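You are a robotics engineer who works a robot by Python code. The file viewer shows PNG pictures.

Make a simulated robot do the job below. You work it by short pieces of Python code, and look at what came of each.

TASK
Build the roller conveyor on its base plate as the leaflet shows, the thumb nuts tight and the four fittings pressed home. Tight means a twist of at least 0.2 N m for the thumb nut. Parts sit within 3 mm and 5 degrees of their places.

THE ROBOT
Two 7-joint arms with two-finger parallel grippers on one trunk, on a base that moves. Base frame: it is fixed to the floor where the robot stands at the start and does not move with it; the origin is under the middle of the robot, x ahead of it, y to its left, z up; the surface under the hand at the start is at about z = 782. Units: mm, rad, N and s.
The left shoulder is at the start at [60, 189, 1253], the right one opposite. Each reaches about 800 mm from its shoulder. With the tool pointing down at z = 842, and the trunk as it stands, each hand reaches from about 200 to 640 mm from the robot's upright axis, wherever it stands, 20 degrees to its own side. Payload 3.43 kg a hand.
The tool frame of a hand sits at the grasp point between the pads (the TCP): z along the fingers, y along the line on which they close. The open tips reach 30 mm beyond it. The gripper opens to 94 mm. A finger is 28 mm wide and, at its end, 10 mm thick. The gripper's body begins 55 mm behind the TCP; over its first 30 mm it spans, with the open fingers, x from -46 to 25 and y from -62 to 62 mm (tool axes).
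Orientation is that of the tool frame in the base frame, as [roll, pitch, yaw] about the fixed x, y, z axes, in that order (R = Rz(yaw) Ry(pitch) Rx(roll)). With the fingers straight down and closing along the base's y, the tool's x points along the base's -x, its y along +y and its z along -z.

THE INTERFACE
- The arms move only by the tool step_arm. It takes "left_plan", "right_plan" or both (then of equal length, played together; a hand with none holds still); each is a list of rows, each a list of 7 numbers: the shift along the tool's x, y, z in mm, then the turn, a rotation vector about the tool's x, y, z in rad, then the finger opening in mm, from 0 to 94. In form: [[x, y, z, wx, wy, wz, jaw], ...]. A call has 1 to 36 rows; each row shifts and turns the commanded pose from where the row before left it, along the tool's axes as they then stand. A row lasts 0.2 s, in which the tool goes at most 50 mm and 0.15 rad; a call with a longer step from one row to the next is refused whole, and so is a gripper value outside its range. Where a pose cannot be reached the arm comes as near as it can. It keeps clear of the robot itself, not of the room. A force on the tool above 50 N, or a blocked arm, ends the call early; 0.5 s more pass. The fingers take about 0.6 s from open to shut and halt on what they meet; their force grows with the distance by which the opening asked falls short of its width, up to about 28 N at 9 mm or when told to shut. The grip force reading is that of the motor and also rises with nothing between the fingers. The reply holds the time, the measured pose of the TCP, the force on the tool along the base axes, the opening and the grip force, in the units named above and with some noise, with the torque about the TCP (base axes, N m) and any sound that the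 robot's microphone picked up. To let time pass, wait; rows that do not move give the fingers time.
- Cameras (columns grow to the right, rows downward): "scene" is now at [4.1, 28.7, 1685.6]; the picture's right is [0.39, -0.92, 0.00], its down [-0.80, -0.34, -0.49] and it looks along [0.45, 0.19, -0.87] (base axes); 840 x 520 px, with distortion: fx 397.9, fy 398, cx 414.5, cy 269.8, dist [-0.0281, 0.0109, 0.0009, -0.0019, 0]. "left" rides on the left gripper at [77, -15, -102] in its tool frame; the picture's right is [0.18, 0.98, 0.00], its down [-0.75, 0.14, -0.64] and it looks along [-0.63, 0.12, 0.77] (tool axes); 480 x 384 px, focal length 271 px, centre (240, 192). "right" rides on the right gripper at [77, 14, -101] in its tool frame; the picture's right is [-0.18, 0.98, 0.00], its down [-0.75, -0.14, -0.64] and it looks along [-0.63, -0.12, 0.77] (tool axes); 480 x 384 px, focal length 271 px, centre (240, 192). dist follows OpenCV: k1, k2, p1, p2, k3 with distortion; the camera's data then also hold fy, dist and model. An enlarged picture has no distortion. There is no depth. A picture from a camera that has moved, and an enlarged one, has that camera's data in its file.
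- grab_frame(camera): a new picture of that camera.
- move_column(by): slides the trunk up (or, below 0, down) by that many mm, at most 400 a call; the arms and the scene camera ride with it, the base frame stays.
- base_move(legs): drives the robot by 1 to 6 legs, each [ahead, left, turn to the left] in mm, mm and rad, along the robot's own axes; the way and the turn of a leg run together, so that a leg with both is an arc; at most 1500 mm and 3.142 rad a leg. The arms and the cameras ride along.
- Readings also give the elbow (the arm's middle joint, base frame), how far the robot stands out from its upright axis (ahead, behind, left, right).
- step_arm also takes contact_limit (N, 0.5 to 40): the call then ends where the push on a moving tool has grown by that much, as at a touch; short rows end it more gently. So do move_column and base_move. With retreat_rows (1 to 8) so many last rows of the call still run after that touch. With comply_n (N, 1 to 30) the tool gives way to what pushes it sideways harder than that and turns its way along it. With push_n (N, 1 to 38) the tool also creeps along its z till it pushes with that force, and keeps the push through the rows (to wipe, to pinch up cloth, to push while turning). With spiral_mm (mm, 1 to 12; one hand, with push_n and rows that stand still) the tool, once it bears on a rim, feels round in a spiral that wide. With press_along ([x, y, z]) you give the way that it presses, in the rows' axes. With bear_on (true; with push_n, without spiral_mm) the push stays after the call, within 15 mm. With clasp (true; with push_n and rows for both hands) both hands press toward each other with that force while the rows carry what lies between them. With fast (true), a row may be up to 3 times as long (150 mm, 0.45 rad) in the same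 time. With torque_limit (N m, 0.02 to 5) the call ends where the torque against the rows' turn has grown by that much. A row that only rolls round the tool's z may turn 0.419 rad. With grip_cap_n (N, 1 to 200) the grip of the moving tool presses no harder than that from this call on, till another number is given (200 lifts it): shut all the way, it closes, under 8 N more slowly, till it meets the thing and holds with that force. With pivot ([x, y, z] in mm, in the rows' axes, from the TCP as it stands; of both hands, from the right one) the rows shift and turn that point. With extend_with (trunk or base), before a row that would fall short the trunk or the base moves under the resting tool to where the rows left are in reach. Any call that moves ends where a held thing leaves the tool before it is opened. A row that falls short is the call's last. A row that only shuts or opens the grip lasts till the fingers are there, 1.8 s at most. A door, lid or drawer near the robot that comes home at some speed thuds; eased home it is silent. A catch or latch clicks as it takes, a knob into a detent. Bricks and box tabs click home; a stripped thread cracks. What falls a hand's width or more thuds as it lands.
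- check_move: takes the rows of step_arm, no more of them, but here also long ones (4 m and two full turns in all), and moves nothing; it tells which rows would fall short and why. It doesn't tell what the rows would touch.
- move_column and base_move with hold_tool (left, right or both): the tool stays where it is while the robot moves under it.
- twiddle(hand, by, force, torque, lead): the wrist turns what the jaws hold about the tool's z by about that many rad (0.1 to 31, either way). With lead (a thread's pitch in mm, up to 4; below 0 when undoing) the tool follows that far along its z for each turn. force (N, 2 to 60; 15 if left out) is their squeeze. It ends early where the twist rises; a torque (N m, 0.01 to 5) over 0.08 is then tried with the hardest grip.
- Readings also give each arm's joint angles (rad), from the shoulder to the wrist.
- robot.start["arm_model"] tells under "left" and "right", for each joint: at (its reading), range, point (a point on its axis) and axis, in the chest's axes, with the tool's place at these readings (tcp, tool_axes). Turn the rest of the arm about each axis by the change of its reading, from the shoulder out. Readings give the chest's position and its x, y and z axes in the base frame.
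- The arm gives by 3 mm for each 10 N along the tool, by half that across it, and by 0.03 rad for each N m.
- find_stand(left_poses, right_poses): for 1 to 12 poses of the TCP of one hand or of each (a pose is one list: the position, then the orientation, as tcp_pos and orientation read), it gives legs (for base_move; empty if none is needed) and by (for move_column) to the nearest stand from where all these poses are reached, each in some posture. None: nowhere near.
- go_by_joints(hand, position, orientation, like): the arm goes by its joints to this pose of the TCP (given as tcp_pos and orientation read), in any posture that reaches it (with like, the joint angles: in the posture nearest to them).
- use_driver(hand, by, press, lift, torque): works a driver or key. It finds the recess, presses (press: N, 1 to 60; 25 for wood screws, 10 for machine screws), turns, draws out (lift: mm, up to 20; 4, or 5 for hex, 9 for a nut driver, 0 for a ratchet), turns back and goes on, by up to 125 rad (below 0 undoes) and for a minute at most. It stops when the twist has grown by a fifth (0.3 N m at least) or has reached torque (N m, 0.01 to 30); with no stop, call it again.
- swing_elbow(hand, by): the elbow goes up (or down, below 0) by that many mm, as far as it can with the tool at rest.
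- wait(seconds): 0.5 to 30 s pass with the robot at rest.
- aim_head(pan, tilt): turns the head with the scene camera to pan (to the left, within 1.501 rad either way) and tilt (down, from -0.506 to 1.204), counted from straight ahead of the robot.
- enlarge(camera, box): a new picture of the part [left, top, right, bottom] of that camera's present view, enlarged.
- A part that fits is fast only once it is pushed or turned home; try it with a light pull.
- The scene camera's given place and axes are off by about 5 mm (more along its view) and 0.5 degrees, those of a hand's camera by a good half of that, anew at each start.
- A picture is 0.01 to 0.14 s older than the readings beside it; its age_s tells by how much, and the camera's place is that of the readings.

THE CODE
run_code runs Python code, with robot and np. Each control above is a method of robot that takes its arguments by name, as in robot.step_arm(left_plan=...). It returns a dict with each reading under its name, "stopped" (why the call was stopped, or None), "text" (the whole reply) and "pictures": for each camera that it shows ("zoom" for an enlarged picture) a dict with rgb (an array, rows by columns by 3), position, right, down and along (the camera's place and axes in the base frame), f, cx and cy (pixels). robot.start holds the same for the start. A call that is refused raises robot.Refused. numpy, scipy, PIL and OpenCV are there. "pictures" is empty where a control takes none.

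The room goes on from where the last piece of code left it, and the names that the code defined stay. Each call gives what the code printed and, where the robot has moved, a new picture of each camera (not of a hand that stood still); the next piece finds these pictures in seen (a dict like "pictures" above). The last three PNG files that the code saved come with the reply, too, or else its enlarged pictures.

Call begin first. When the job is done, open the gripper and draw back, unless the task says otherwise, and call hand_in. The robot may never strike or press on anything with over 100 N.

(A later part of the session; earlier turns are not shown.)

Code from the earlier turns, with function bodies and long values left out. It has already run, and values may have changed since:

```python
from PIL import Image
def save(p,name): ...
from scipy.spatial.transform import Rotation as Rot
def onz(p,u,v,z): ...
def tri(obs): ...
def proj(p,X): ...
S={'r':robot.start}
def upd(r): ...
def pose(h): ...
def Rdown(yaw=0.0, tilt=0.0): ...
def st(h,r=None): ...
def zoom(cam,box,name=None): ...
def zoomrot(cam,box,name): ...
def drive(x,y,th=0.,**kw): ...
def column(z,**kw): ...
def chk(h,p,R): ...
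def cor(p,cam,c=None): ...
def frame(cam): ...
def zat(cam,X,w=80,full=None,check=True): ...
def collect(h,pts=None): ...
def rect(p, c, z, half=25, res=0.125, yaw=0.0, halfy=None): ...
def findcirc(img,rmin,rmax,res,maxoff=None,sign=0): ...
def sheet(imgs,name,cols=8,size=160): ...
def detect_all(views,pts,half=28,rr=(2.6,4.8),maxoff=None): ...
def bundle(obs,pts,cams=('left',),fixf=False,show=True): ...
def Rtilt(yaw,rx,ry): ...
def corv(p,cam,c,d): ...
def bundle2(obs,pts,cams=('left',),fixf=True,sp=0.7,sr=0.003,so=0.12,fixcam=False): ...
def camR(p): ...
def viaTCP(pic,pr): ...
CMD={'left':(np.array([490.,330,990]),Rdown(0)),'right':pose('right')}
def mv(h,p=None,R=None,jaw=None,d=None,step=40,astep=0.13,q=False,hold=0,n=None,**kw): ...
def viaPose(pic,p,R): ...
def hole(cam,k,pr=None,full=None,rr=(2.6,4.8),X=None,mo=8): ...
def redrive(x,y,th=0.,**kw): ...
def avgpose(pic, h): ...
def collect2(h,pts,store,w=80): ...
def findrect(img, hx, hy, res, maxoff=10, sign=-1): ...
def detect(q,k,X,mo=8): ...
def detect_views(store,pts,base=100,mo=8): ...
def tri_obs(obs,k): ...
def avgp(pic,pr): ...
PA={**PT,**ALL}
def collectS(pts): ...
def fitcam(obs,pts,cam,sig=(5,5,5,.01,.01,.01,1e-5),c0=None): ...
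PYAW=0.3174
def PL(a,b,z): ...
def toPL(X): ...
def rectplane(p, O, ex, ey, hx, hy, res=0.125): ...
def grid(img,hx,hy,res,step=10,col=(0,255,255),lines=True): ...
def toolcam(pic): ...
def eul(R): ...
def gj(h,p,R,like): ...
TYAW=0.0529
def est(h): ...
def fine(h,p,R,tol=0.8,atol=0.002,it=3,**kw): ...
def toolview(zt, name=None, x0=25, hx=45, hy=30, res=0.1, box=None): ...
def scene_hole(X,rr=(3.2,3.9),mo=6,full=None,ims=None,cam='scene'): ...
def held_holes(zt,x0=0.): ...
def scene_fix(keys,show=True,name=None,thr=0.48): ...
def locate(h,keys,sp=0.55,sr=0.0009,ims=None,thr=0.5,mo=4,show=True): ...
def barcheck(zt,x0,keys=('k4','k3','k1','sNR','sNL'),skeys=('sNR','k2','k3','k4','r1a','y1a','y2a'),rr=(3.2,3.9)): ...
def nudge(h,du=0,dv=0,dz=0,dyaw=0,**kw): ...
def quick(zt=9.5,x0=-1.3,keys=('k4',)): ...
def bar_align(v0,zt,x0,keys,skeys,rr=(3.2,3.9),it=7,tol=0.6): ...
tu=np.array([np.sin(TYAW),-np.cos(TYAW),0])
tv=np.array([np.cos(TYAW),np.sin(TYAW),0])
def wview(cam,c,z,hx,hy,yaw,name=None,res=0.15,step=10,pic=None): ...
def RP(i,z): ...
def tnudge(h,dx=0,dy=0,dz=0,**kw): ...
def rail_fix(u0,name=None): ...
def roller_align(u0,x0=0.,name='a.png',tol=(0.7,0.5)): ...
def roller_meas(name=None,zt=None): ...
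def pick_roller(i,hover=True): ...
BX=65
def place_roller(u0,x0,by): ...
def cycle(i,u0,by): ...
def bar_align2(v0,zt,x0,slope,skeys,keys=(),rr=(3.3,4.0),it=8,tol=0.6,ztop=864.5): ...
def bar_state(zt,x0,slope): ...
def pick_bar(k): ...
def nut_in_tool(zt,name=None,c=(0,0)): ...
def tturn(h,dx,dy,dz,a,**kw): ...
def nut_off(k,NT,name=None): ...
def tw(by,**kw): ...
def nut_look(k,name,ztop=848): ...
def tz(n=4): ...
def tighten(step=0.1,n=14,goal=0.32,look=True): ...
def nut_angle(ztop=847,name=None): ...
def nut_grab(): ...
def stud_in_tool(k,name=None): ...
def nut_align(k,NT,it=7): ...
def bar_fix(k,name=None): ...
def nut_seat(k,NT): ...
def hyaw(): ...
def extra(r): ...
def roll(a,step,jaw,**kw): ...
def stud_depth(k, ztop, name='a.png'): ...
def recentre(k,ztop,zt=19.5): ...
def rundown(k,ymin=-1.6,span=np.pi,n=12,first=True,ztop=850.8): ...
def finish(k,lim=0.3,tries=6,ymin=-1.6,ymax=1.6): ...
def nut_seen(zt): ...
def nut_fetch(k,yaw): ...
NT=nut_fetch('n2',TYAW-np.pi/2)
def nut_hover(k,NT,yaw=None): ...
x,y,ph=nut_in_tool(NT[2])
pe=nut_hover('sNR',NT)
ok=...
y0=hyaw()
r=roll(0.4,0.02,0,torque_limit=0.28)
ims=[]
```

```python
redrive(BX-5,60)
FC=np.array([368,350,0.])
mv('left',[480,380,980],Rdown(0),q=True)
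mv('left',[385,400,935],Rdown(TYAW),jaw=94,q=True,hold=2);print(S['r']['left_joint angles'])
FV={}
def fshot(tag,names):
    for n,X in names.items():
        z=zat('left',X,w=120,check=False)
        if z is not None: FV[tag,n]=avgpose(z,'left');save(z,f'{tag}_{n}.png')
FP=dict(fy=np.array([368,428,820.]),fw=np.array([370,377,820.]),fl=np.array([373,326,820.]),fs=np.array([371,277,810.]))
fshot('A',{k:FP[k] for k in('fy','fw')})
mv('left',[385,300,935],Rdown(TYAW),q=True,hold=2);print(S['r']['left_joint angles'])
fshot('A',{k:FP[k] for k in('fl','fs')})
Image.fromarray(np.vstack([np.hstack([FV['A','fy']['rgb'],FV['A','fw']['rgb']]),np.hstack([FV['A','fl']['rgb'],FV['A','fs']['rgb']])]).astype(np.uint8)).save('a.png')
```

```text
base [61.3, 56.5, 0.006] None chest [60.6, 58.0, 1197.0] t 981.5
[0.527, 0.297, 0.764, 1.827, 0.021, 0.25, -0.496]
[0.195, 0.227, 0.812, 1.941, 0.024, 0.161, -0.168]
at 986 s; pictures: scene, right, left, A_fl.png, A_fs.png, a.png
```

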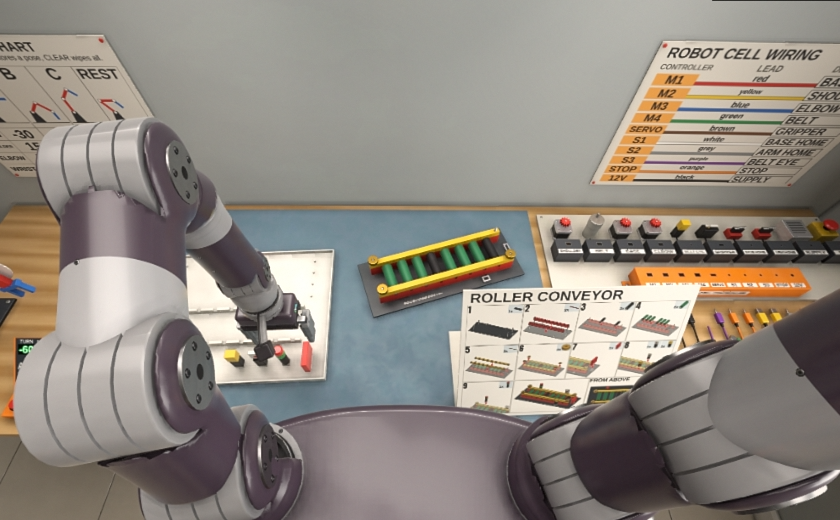

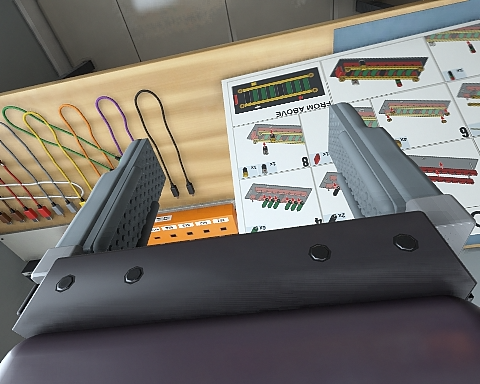

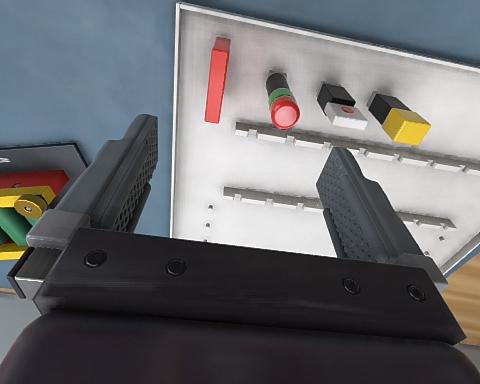

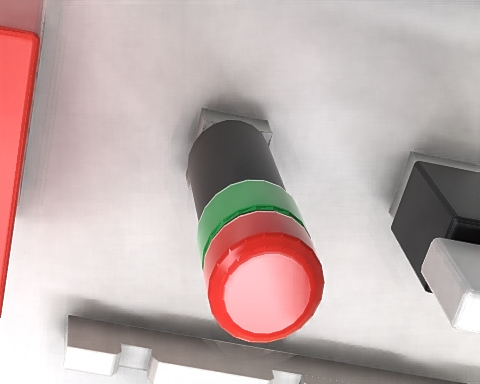

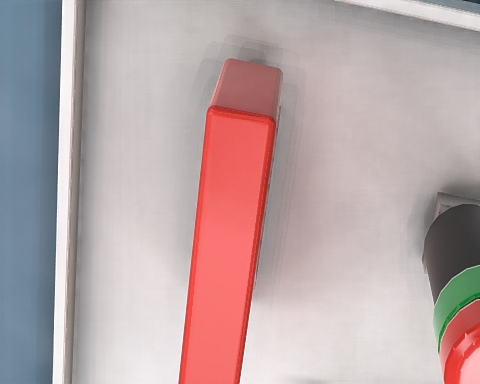

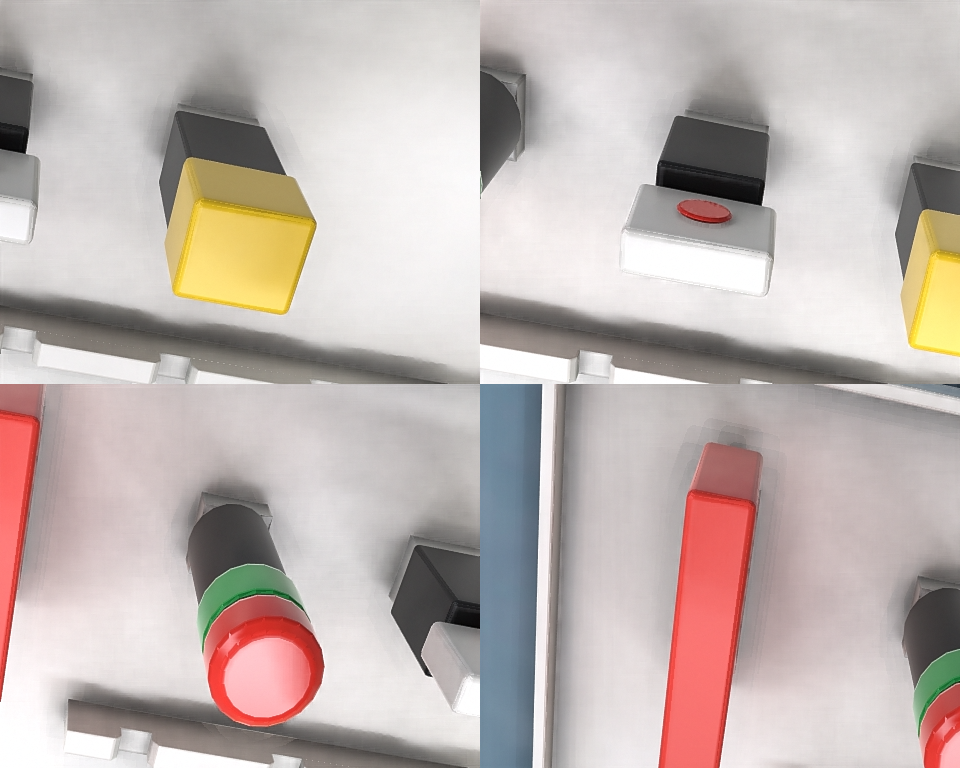

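```python
mv('left',[430,400,945],Rdown(1.5),q=True)
mv('left',[425,400,945],Rdown(2.9),q=True,hold=2);print(S['r']['left_joint angles'])
fshot('B',{k:FP[k]+[0,0,5] for k in('fy','fw')})
mv('left',[425,300,945],Rdown(2.9),q=True,hold=2);print(S['r']['left_joint angles'])
fshot('B',{k:FP[k]+[0,0,5] for k in('fl','fs')})
Image.fromarray(np.vstack([np.hstack([FV['B','fy']['rgb'],FV['B','fw']['rgb']]),np.hstack([FV['B','fl']['rgb'],FV['B','fs']['rgb']])]).astype(np.uint8)).save('a.png')
```

```text
[0.469, 0.38, 0.674, 1.731, 0.009, 0.358, 2.424]
[0.18, 0.307, 0.719, 1.834, 0.007, 0.281, 2.714]
at 993 s; pictures: scene, left, B_fl.png, B_fs.png, a.png
```

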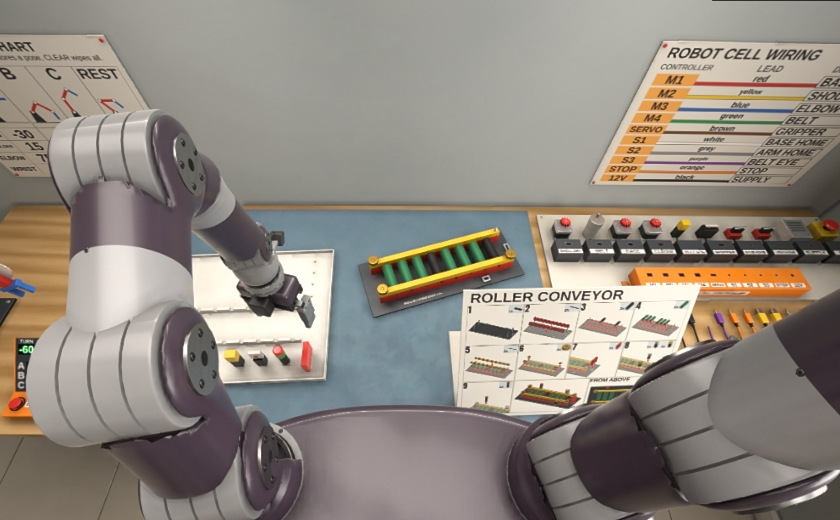

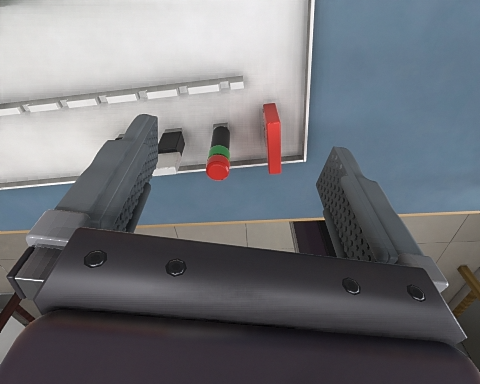

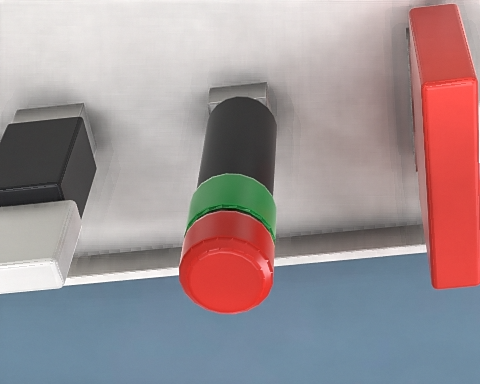

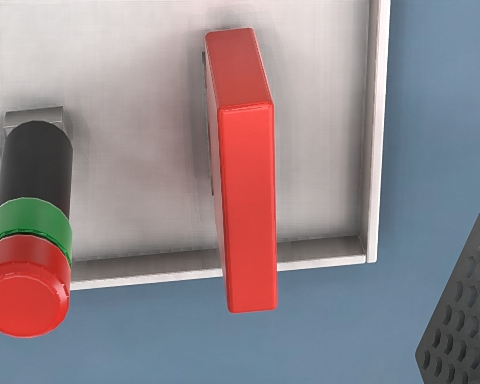

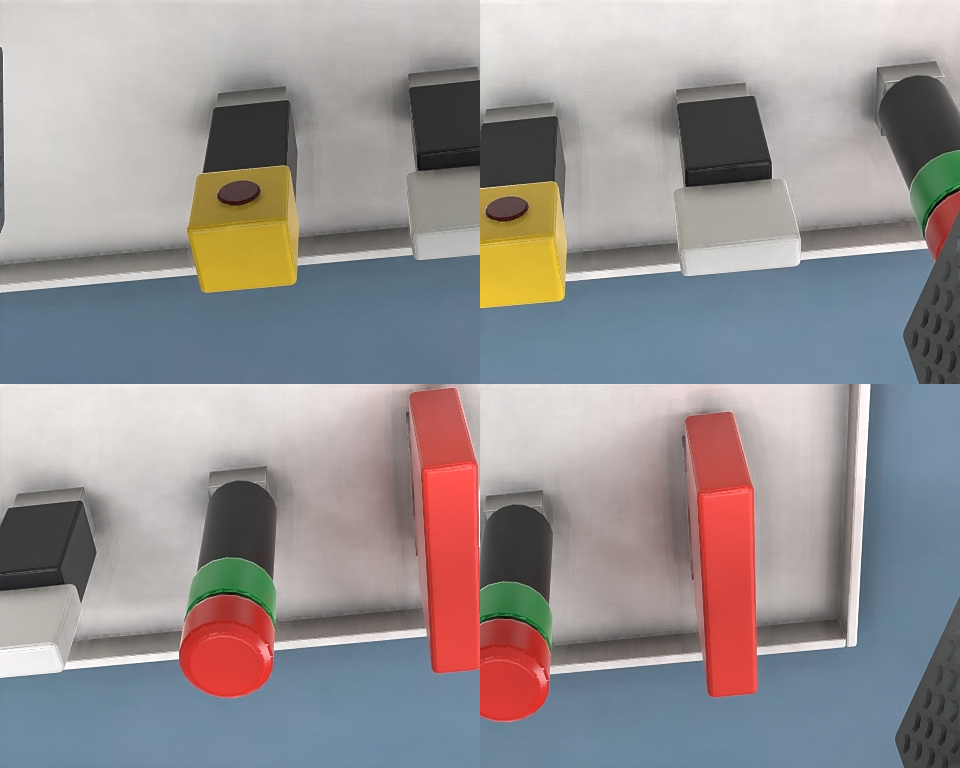

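```python
def t2(n,a,b): 
    X,e=tri([(cor(FV['A',n],'left'),*a),(cor(FV['B',n],'left'),*b)]);return X,e[0]
def tt(X): return np.array([(X-FC)@tu,(X-FC)@tv,X[2]])
FT={}
for n,prs in dict(fy=[((198,199),(298,283)),((317,218),(200,293)),((289,315),(189,230)),((172,293),(295,223))],fw=[((142,226),(320,266)),((294,253),(201,276)),((289,296),(197,249)),((140,270),(318,238))],fl=[((266,293),(225,281))],fs=[((207,106),(277,309)),((276,116),(229,313))]).items():
    Xs=[t2(n,a,b) for a,b in prs]
    for X,e in Xs: print(n,tt(X),round(e,2))
    FT[n]=np.mean([x[0] for x in Xs],0)
zs=FT['fs'][2];q=cor(FV['B','fs'],'left');Cs=[onz(q,*uv,zs) for uv in((219,106),(273,102),(277,309),(229,313))];print([tt(c) for c in Cs]);FT['fs']=np.mean(Cs,0)
print(FT)
ims=[]
for n,off in(('fy',8),('fw',8),('fl',0),('fs',25)):
    O=FT[n]+off*tv;O[2]=825;ims.append(grid(rectplane(cor(FV['B',n],'left'),O,tu,[0,0,-1],20,45,0.13),20,45,0.13,5))
Image.fromarray(np.hstack(ims)).save('a.png')
```

```text
fy [-64.28  -3.15 851.87] 0.51
fy [-86.07  -3.66 851.47] 0.17
fy [-85.82  13.82 852.38] 0.59
fy [-63.28  13.45 853.  ] 1.05
fw [-12.15   1.73 854.01] 0.22
fw [-37.86   1.6  853.57] 0.12
fw [-38.26   8.93 853.82] 0.09
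fw [-12.52   9.08 854.07] 0.09
fl [ 24.23   5.74 862.23] 0.18
fs [ 80.13 -20.75 835.9 ] 0.07
fs [ 68.59 -21.17 835.19] 0.02
[array([ 68.8 ,  32.86, 835.55]), array([ 80.05,  32.49, 835.55]), array([ 80.1 , -21.01, 835.55]), array([ 68.59, -20.91, 835.55])]
{'fy': array([369.15, 425.03, 852.18]), 'fw': array([371.99, 375.44, 853.87]), 'fl': array([375.02, 326.11, 862.23]), 'fs': array([377.78, 276.03, 835.55])}
at 993 s; pictures: a.png
```

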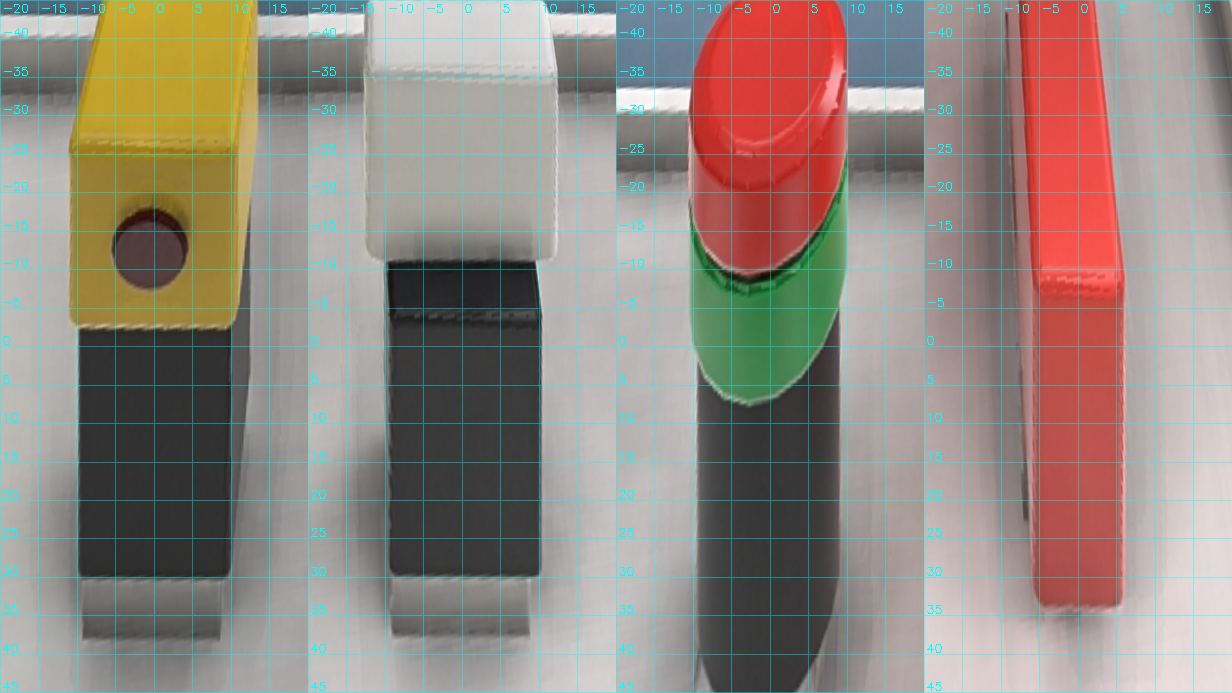

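```python
mv('left',[450,330,1000],Rdown(1.2),q=True,jaw=31)
mv('left',[470,330,1100],Rdown(0),q=True)
redrive(-85,100)
redrive(-85,100,-np.pi/2)
print(pose('left')[0],pose('right')[0],S['r']['stands out'])
p0=pose('left')[0];sh=np.array([-85+189,100-59]);a0=np.arctan2(*(p0[:2]-sh)[::-1]);y0=hyaw();print(a0,y0)
for a in np.linspace(a0,0.0,5)[1:]:
    mv('left',[sh[0]+380*np.cos(a),sh[1]+380*np.sin(a),1100],Rdown(y0+(a-a0)/(0-a0)*(0-y0)),q=True)
upd(robot.aim_head(pan=1.35,tilt=1.0));print(S['r']['left_joint angles'])
```

```text
base [-90.1, 105.0, -0.006] None chest [-89.5, 104.4, 1196.4] t 1000.9
base [-85.2, 99.5, -1.567] None chest [-91.2, 97.9, 1196.4] t 1004.9
[ 183.7 -309.2 1101.2] [-567.2  -56.6 1148.5] [458.0, 262.0, 319.0, 540.0]
-1.3470235354100526 -1.5615926535897933
[1.573, 0.227, 0.415, 1.655, 0.0, 0.843, -0.014]
at 1013 s; pictures: scene, right, left
```

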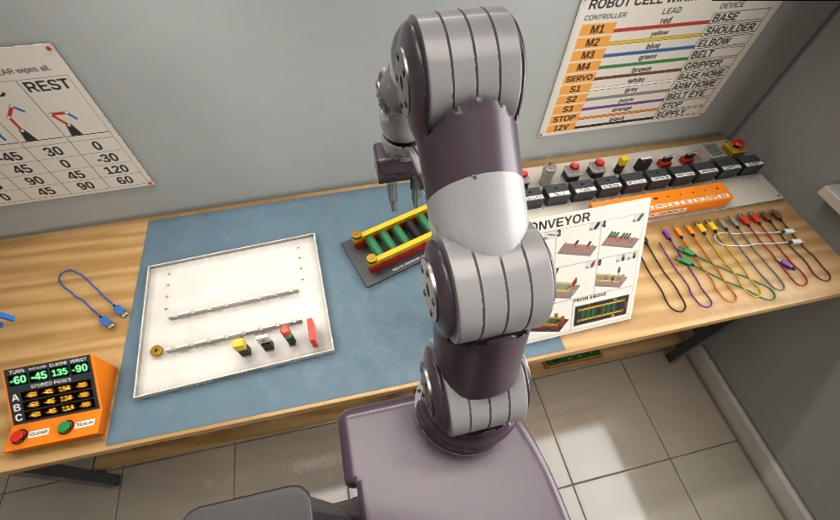

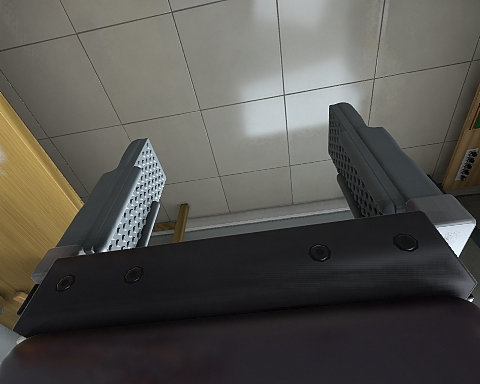

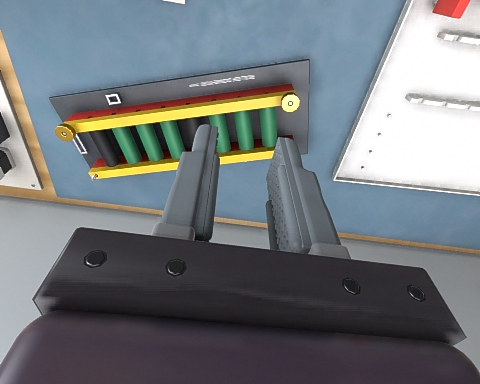

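```python
locate('left',['k4','sNL','sNR'])
HD=-np.pi/2
redrive(-85,620,HD)
NT=nut_fetch('n1',TYAW-np.pi/2);print(S['r']['left_joint angles'])
```

```text
locate ['k4', 'sNL', 'sNR'] [ 0.11 -0.29  0.63] [-0.   -0.25 -1.63]
base [-84.2, 623.7, -1.573] None chest [-88.5, 623.5, 1196.7] t 1016.5
nut: hole 0.22 -1.15 rim 0.04 -0.8 phase 0.0 ap 11.9 0.76
nut: hole -0.43 -0.76 rim -0.59 -0.32 phase -0.006 ap 11.89 0.76
left t 1024.8 p [415.3, 623.1, 817.3] o [3.134, -0.003, 1.624] F [0.3, 0.5, -0.3] T [0.01, 0.0, -0.01] w 22.5 g 27.6 stop None
left t 1027.1 p [414.4, 622.9, 904.2] o [3.136, -0.003, 1.624] F [0.9, -0.3, -1.1] T [0.0, 0.04, 0.04] w 22.5 g 27.8 stop None
nut: hole -0.18 0.07 rim -0.39 0.39 phase -0.145 ap 11.85 0.55
zt 18.949349926044306 tilt [7.37 3.72]
[1.756, 0.442, 0.742, 1.749, -0.012, 0.204, -1.689]
at 1027 s; pictures: scene, right, left, a.png, b.png
```

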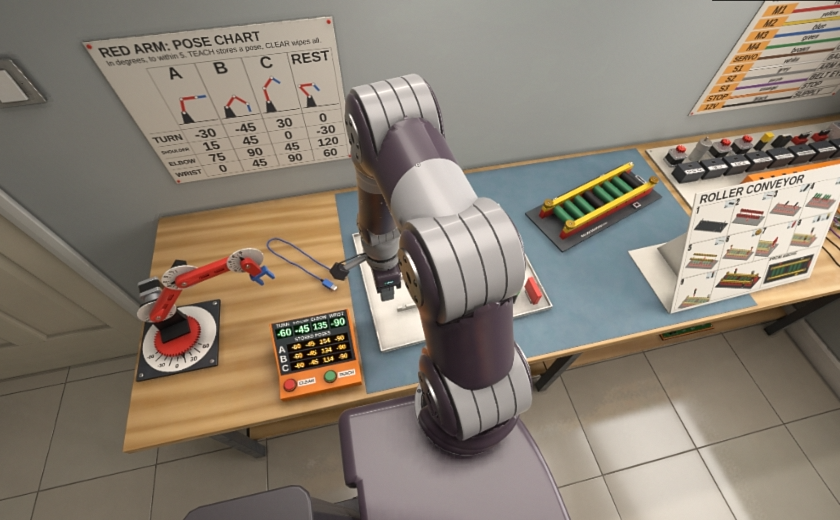

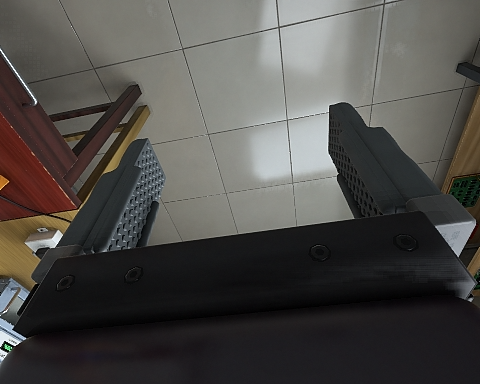

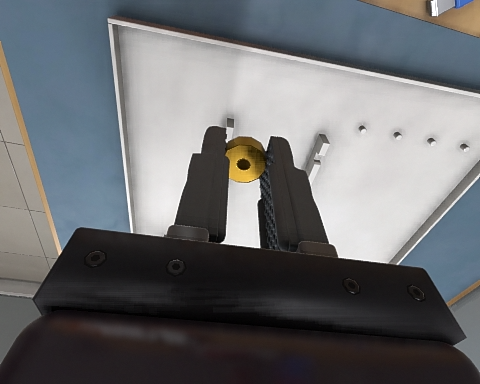

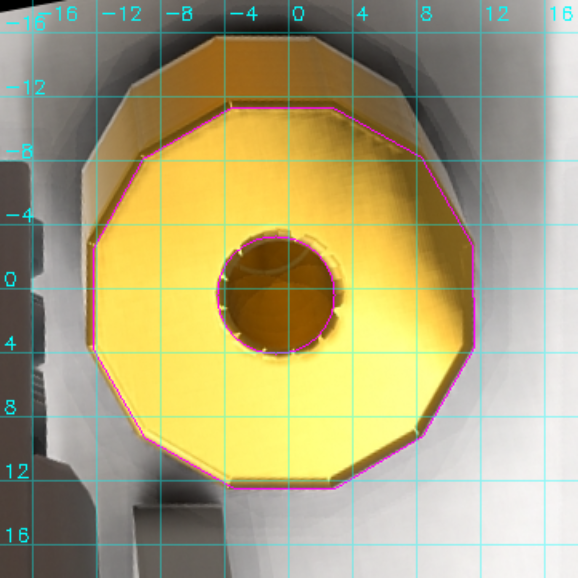

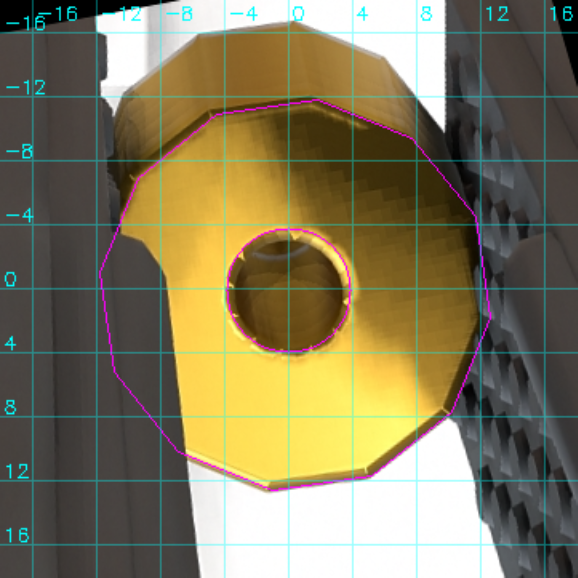

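```python
mv('left',[590,560,945],Rdown(PYAW),q=True)
redrive(-40,-100,HD)
redrive(8,-100,HD)
print(pose('left')[0],S['r']['stands out'])
x,y,ph=nut_in_tool(NT[2]);NT[:2]=(x+NT[0])/2,0.1
pe=nut_hover('sFR',NT);print(S['r']['left_joint angles'])
Image.open('a.png').save('c.png')
if pe is not None:
    ok=nut_seat('sFR',NT);print(ok);nut_in_tool(NT[2],'a.png')
```

```text
base [-44.7, -100.2, -1.577] None chest [-45.7, -100.5, 1196.6] t 1034.7
base [7.4, -99.5, -1.565] None chest [11.6, -101.9, 1196.2] t 1036.1
[ 690.4 -164.   944.7] [249.0, 260.0, 730.0, 536.0]
nut: hole -0.3 -0.05 rim -0.58 0.39 phase -0.151 ap 11.76 0.54
0 err [0.69 0.37] pic [-0.02  0.12] 0.48 z 889.9 tilt [2.94 0.6 ]
1 err [0.81 0.35] pic [0.07 0.18] 0.48 z 889.8 tilt [2.62 0.6 ]
2 err [ 0.5  -0.22] pic [0.07 0.2 ] 0.49 z 889.6 tilt [2.54 0.6 ]
[1.566, 1.016, 0.335, 1.004, -0.002, 0.785, 0.321]
bar against stud [1.45 0.47]
0 nut off [ 1.18  0.1  15.8 ]
left t 1044.4 p [710.9, -162.8, 870.2] o [-3.139, 0.001, -2.826] F [-1.3, -0.6, -0.7] T [-0.08, 0.01, 0.0] w 22.4 g 28.2 stop stopped in row 13 (left hand): the force on the tool changed by as much as was asked; the commanded pose now lies on the row's line, as far along as the tool got
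  >> stopped in row 13 (left hand): the force on the tool changed by as much as was asked; the commanded pose now lies on the row's line, as far along as the tool got
1 nut off [0.03 0.04 4.76]
True
nut: hole -0.22 0.04 rim -0.59 0.34 phase -0.148 ap 11.68 0.54
at 1044 s; pictures: scene, right, left, c.png, b.png, a.png
```

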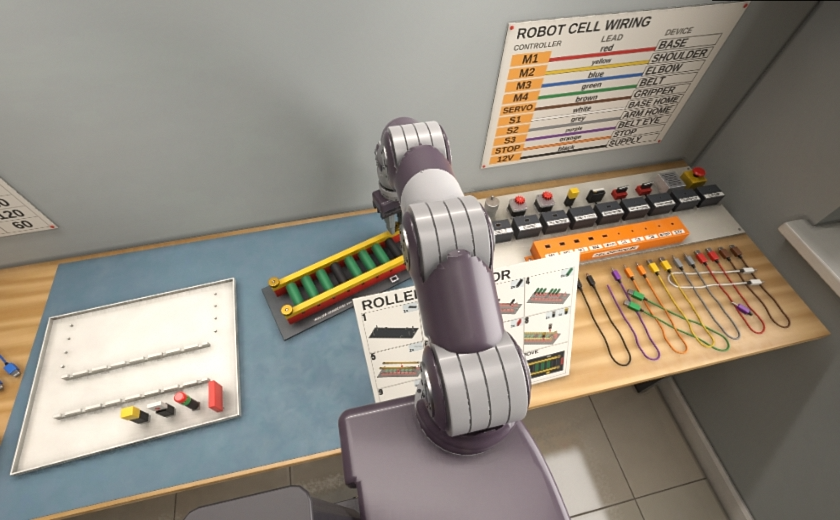

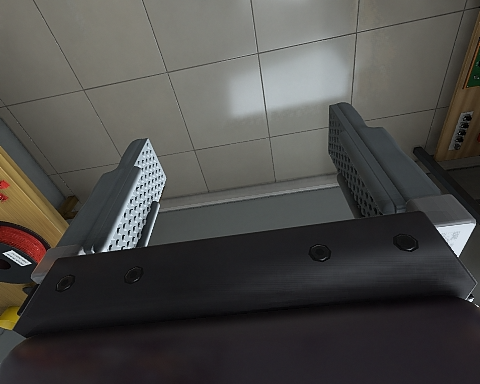

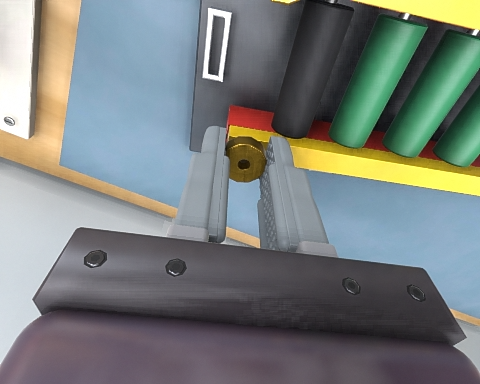

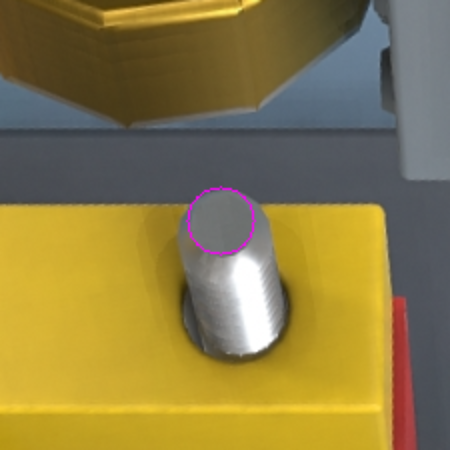

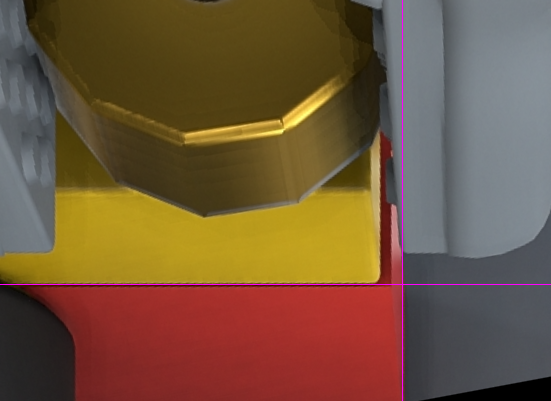

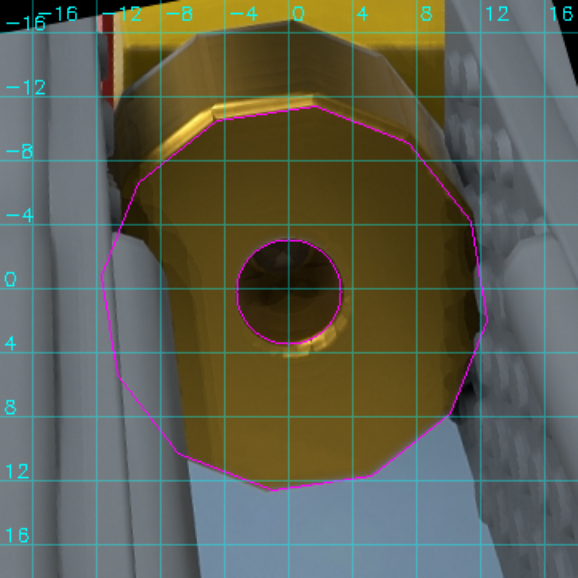

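```python
ok=rundown('sFR',n=12);print(ok)
if ok:
    ok=finish('sFR',tries=3);print(ok)
    y0=hyaw();r=roll(0.4,0.02,0,torque_limit=0.28);print('slow',round(y0-hyaw(),3),r['stopped'])
```

```text
left t 1045.1 p [710.9, -162.8, 870.2] o [-3.139, 0.001, -2.826] F [-1.9, -0.1, 2.2] T [-0.08, 0.08, 0.01] w 22.4 g 28.2 stop None
first None [-2.0, 2.1, 2.7]
0 depth 5.14 0.26 off [-0.09 -0.77] w 22.5 turned 3.13 F [0.1, -1.8, -2.5] False
1 depth 3.66 0.46 off [-0.4  -0.06] w 22.6 turned 3.15 F [0.0, 2.1, -1.0] False
2 depth 3.16 0.5 off [0.79 0.81] w 22.9 turned 3.14 F [1.9, 4.4, -0.4] False
3 depth 2.64 0.69 off [-0.96 -0.41] w 22.5 turned 3.14 F [-0.6, -1.1, 1.0] False
4 depth 2.24 0.89 off [ 1.45 -1.  ] w 22.5 turned 3.15 F [-1.0, 4.2, -0.8] False
5 depth 1.89 0.92 off [-0.31 -0.03] w 22.5 turned 3.14 F [-2.5, 2.5, 0.7] False
6 depth 1.43 0.92 off [-0.62  0.1 ] w 22.8 turned 3.14 F [-2.7, 1.9, 0.3] False
7 depth 0.86 0.92 off [ 0.49 -0.22] w 22.4 turned 1.87 F [-1.6, 2.0, -0.5] True
True
depth 0.7 0.92
nut: hole -0.25 0.04 rim 0.16 0.04 phase -0.106 ap 11.81 0.55
nut: hole -0.1 0.08 rim -0.29 0.53 phase -0.139 ap 11.78 0.47
try 0 hand turned 1.26 nut (mod 30 deg) 0.18 w 22.4 tripped True
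nut: hole 0.28 0.04 rim 0.26 0.5 phase -0.119 ap 11.83 0.46
try 1 hand turned 0.061 nut (mod 30 deg) 0.082 w 22.4 tripped True
nut: hole -0.23 0.06 rim -0.42 0.48 phase -0.152 ap 11.81 0.46
try 2 hand turned 0.05 nut (mod 30 deg) 0.019 w 22.4 tripped True
False
slow 0.022 stopped in row 3 (left hand): the torque grew by the amount asked; the commanded pose is now the measured one
at 1128 s; pictures: scene, left, a.png, b.png
```

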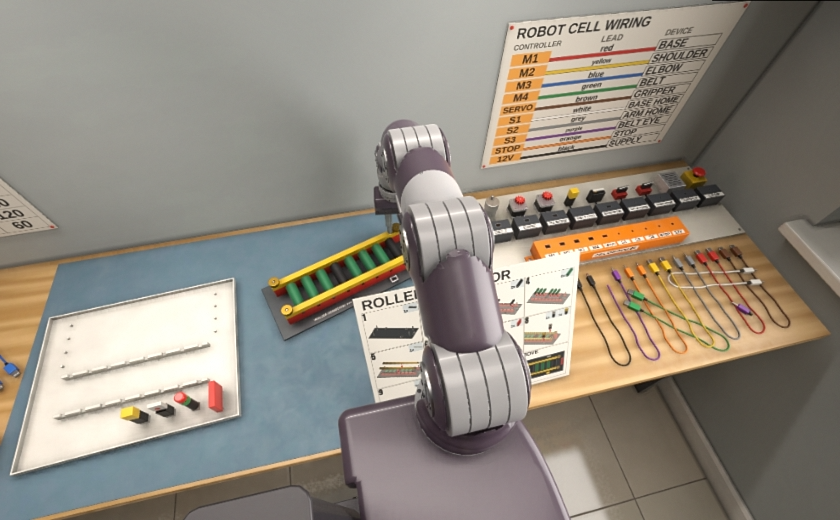

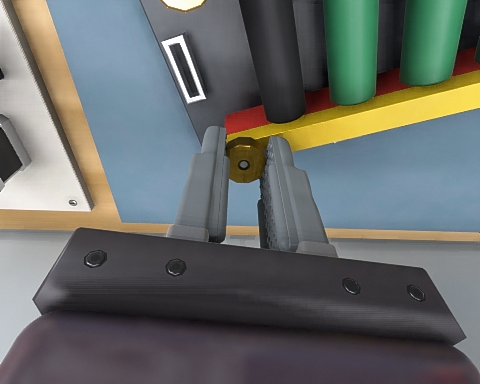

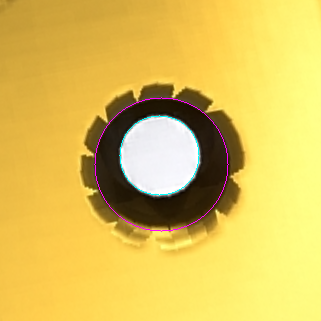

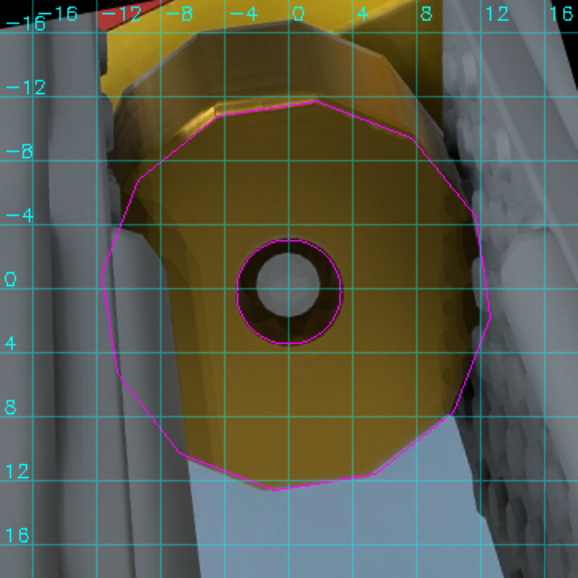

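```python
mv('left',jaw=33,hold=2,q=True)
mv('left',d=[0,0,40],step=12,q=True)
mv('left',[620,-60,940],Rdown(PYAW),q=True)
redrive(-20,170,HD)
def recheck(k):
    c=PA[k];mv('left',[c[0],c[1],915],Rdown(PYAW),jaw=33,q=True);CMD['left']=est('left')
    mv('left',[c[0],c[1],886],Rdown(PYAW),q=True,hold=2);pe,Re=est('left')
    if not nut_seen(pe[2]-847): print('NO NUT');return
    x,y,ph=nut_in_tool(pe[2]-847);tnudge('left',x*.9,y*.9,0)
    r=mv('left',d=[0,0,866.3-pe[2]],step=5,contact_limit=6,q=True,hold=1);print('depth',recentre(k,847,19.2))
    r=mv('left',jaw=0,hold=3,q=True)
    for i in range(2):
        a0=nut_angle()[0];y0=hyaw();r=roll(0.5,0.02,0,torque_limit=0.28);a1=nut_angle()[0]
        print(k,'hand',round(y0-hyaw(),3),'nut',round((a1-a0+np.pi/12)%(np.pi/6)-np.pi/12,3),'w',r['left_gripper_width'],r['stopped'])
    mv('left',jaw=33,hold=2,q=True);mv('left',d=[0,0,45],step=12,q=True)
recheck('sFL');recheck('sNL')
```

```text
base [-18.3, 166.7, -1.578] None chest [-16.4, 166.5, 1195.3] t 1133.9
nut: hole -0.47 0.4 rim -0.67 0.83 phase -0.145 ap 11.8 0.59
depth (np.float64(0.61), array([-0.17, -1.47]), 0.77)
nut: hole 0.43 0.03 rim 0.21 0.46 phase -0.109 ap 11.7 0.47
nut: hole 0.23 0.06 rim 0.02 0.4 phase -0.134 ap 11.75 0.48
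sFL hand 0.021 nut -0.002 w 22.3 stopped in row 3 (left hand): the torque grew by the amount asked; the commanded pose is now the measured one
nut: hole 0.23 0.06 rim -0.11 0.23 phase -0.169 ap 11.73 0.46
nut: hole 0.11 0.07 rim -0.25 0.28 phase -0.165 ap 11.72 0.49
sFL hand 0.016 nut 0.018 w 22.4 stopped in row 3 (left hand): the torque grew by the amount asked; the commanded pose is now the measured one
nut: hole -0.53 0.03 rim 0.03 0.17 phase 0.092 ap 11.78 0.62
depth (np.float64(0.59), array([-0.11, -0.08]), 0.89)
nut: hole -0.65 0.11 rim -0.14 0.25 phase 0.095 ap 11.83 0.46
nut: hole -0.14 0.03 rim 0.4 0.19 phase 0.081 ap 11.75 0.45
sNL hand 0.007 nut -0.007 w 22.8 stopped in row 3 (left hand): the torque grew by the amount asked; the commanded pose is now the measured one
nut: hole -0.15 0.02 rim 0.39 0.18 phase 0.072 ap 11.75 0.43
nut: hole -0.47 0.14 rim -0.68 0.54 phase 0.071 ap 11.6 0.46
sNL hand 0.003 nut 0.002 w 22.8 stopped in row 3 (left hand): the torque grew by the amount asked; the commanded pose is now the measured one
at 1154 s; pictures: scene, right, left, a.png
```

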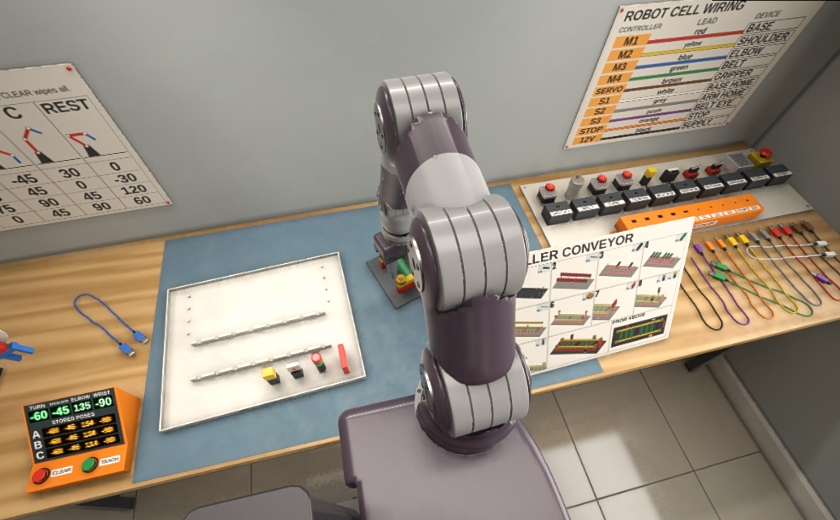

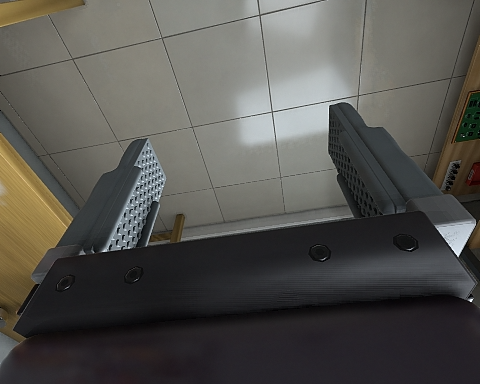

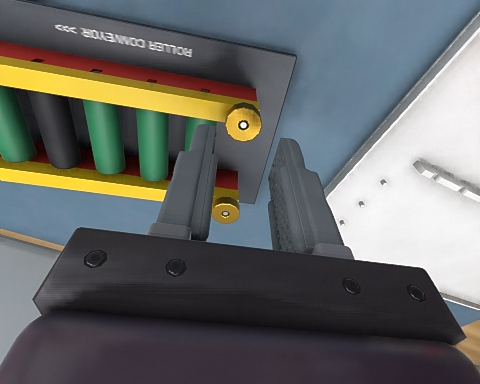

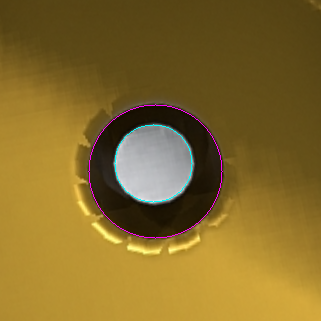

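```python
mv('left',[520,170,960],Rdown(TYAW),q=True,jaw=23)
redrive(-130,340,HD)
def fit_hover(n,yaw,jaw,h=42):
    c=FT[n];Rn=Rdown(yaw)
    mv('left',[c[0],c[1],945],Rn,jaw=jaw,q=True);CMD['left']=est('left')
    mv('left',[c[0],c[1],c[2]+h],Rn,hold=2,step=20,q=True);pe,Re=est('left')
    print('nominal in tool',Re.T@(c-pe),'ang',Rot.from_matrix(Re@Rn.T).as_rotvec()*1000,S['r']['left_joint angles']);return pe,Re
pe,Re=fit_hover('fs',TYAW,23)
toolview(pe[2]-FT['fs'][2],'a.png',x0=5,hx=45,hy=25);
```

```text
base [-132.5, 331.6, -1.573] None chest [-129.9, 335.8, 1195.7] t 1156.5
nominal in tool [ 1.54  0.84 41.63] ang [-8.31  2.38 -3.84] [1.583, 0.517, 0.789, 1.665, 0.04, 0.176, 0.0]
at 1159 s; pictures: scene, right, left, a.png
```

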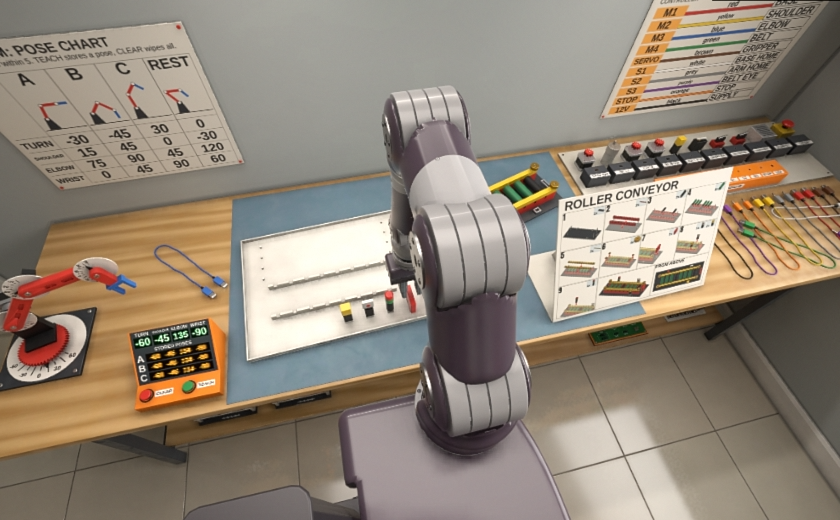

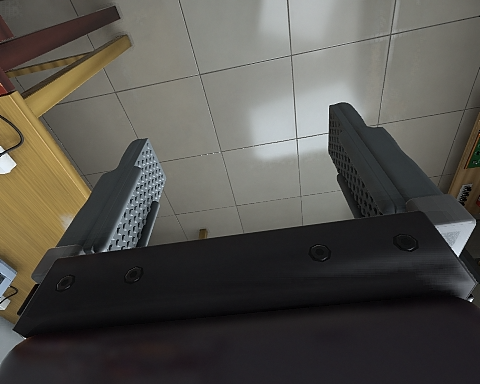

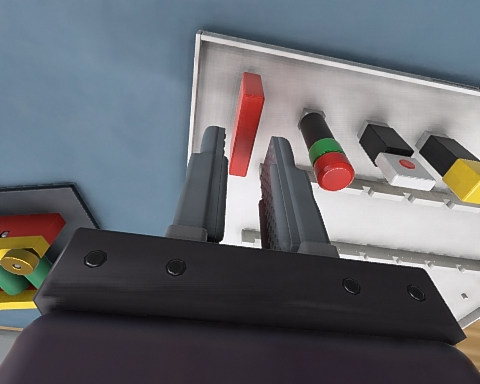

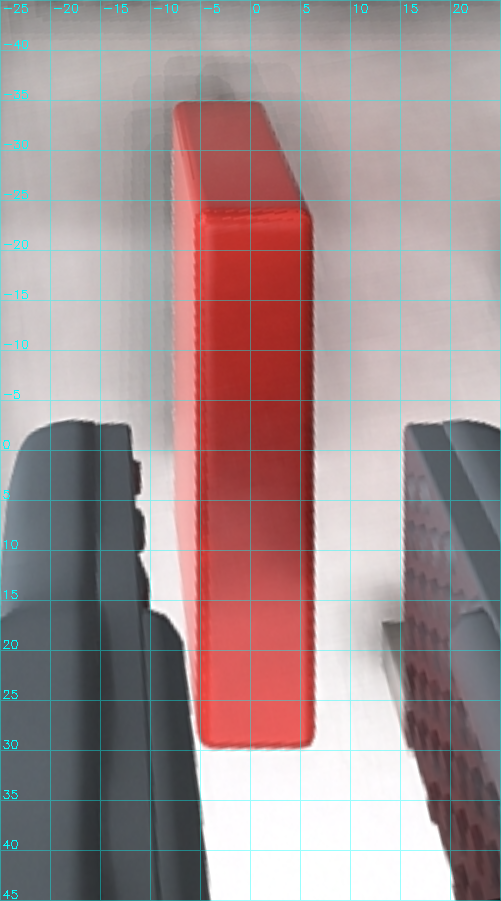

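```python
def fit_grab(n,dx,dy,Rn,zt,wexp):
    pe,Re=est('left');target=pe+Re@np.array([dx,dy,pe[2]-FT[n][2]])
    p,R=CMD['left'];R2=Rot.from_matrix(Rn@Re.T).as_matrix()@R
    mv('left',p+np.array([target[0]-pe[0],target[1]-pe[1],-5]),R2,q=True,hold=2)
    pe,Re=est('left');print('ang',Rot.from_matrix(Re@Rn.T).as_rotvec()*1000,'off',(target-pe)[:2])
    r=mv('left',d=[0,0,FT[n][2]+zt-pe[2]],contact_limit=5,step=5,hold=1,q=True)
    if r['stopped']: return None
    r=mv('left',jaw=0,hold=3);pg,Rg=est('left');print('grip',Rg.T@(target-pg),'ang',Rot.from_matrix(Rg@Rn.T).as_rotvec()*1000)
    if abs(r['left_gripper_width']-wexp)>2: return None
    r=mv('left',d=[0,0,14],step=2,contact_limit=12,hold=1)
    if r['stopped']: return None
    mv('left',d=[0,0,70],step=20,hold=2)
    return pg[2]-FT[n][2],Rg
res=fit_grab('fs',2.2,0.5,Rdown(TYAW),7,11.3)
if res:
    zt,Rg=res;toolview(zt,'a.png',x0=5,hx=45,hy=25);save(zoom('left',[170,60,330,188]),'b.png')
```

```text
ang [ 1.52  2.85 -2.94] off [0.21 1.88]
left t 1162.3 p [376.0, 273.9, 843.3] o [3.133, 0.002, -3.09] F [0.0, -0.4, -0.7] T [0.01, 0.02, -0.01] w 10.9 g 27.7 stop None
grip [-1.45  1.32  7.96] ang [ 8.99  0.22 -1.62]
left t 1164.1 p [376.3, 275.4, 857.1] o [3.133, 0.002, -3.09] F [-0.3, 1.0, -0.5] T [0.01, -0.02, 0.01] w 10.9 g 27.6 stop None
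left t 1165.6 p [375.9, 275.6, 926.4] o [3.133, 0.002, -3.09] F [0.0, 0.3, -0.2] T [0.01, 0.0, -0.02] w 10.9 g 27.7 stop None
at 1166 s; pictures: scene, left, a.png, b.png
```

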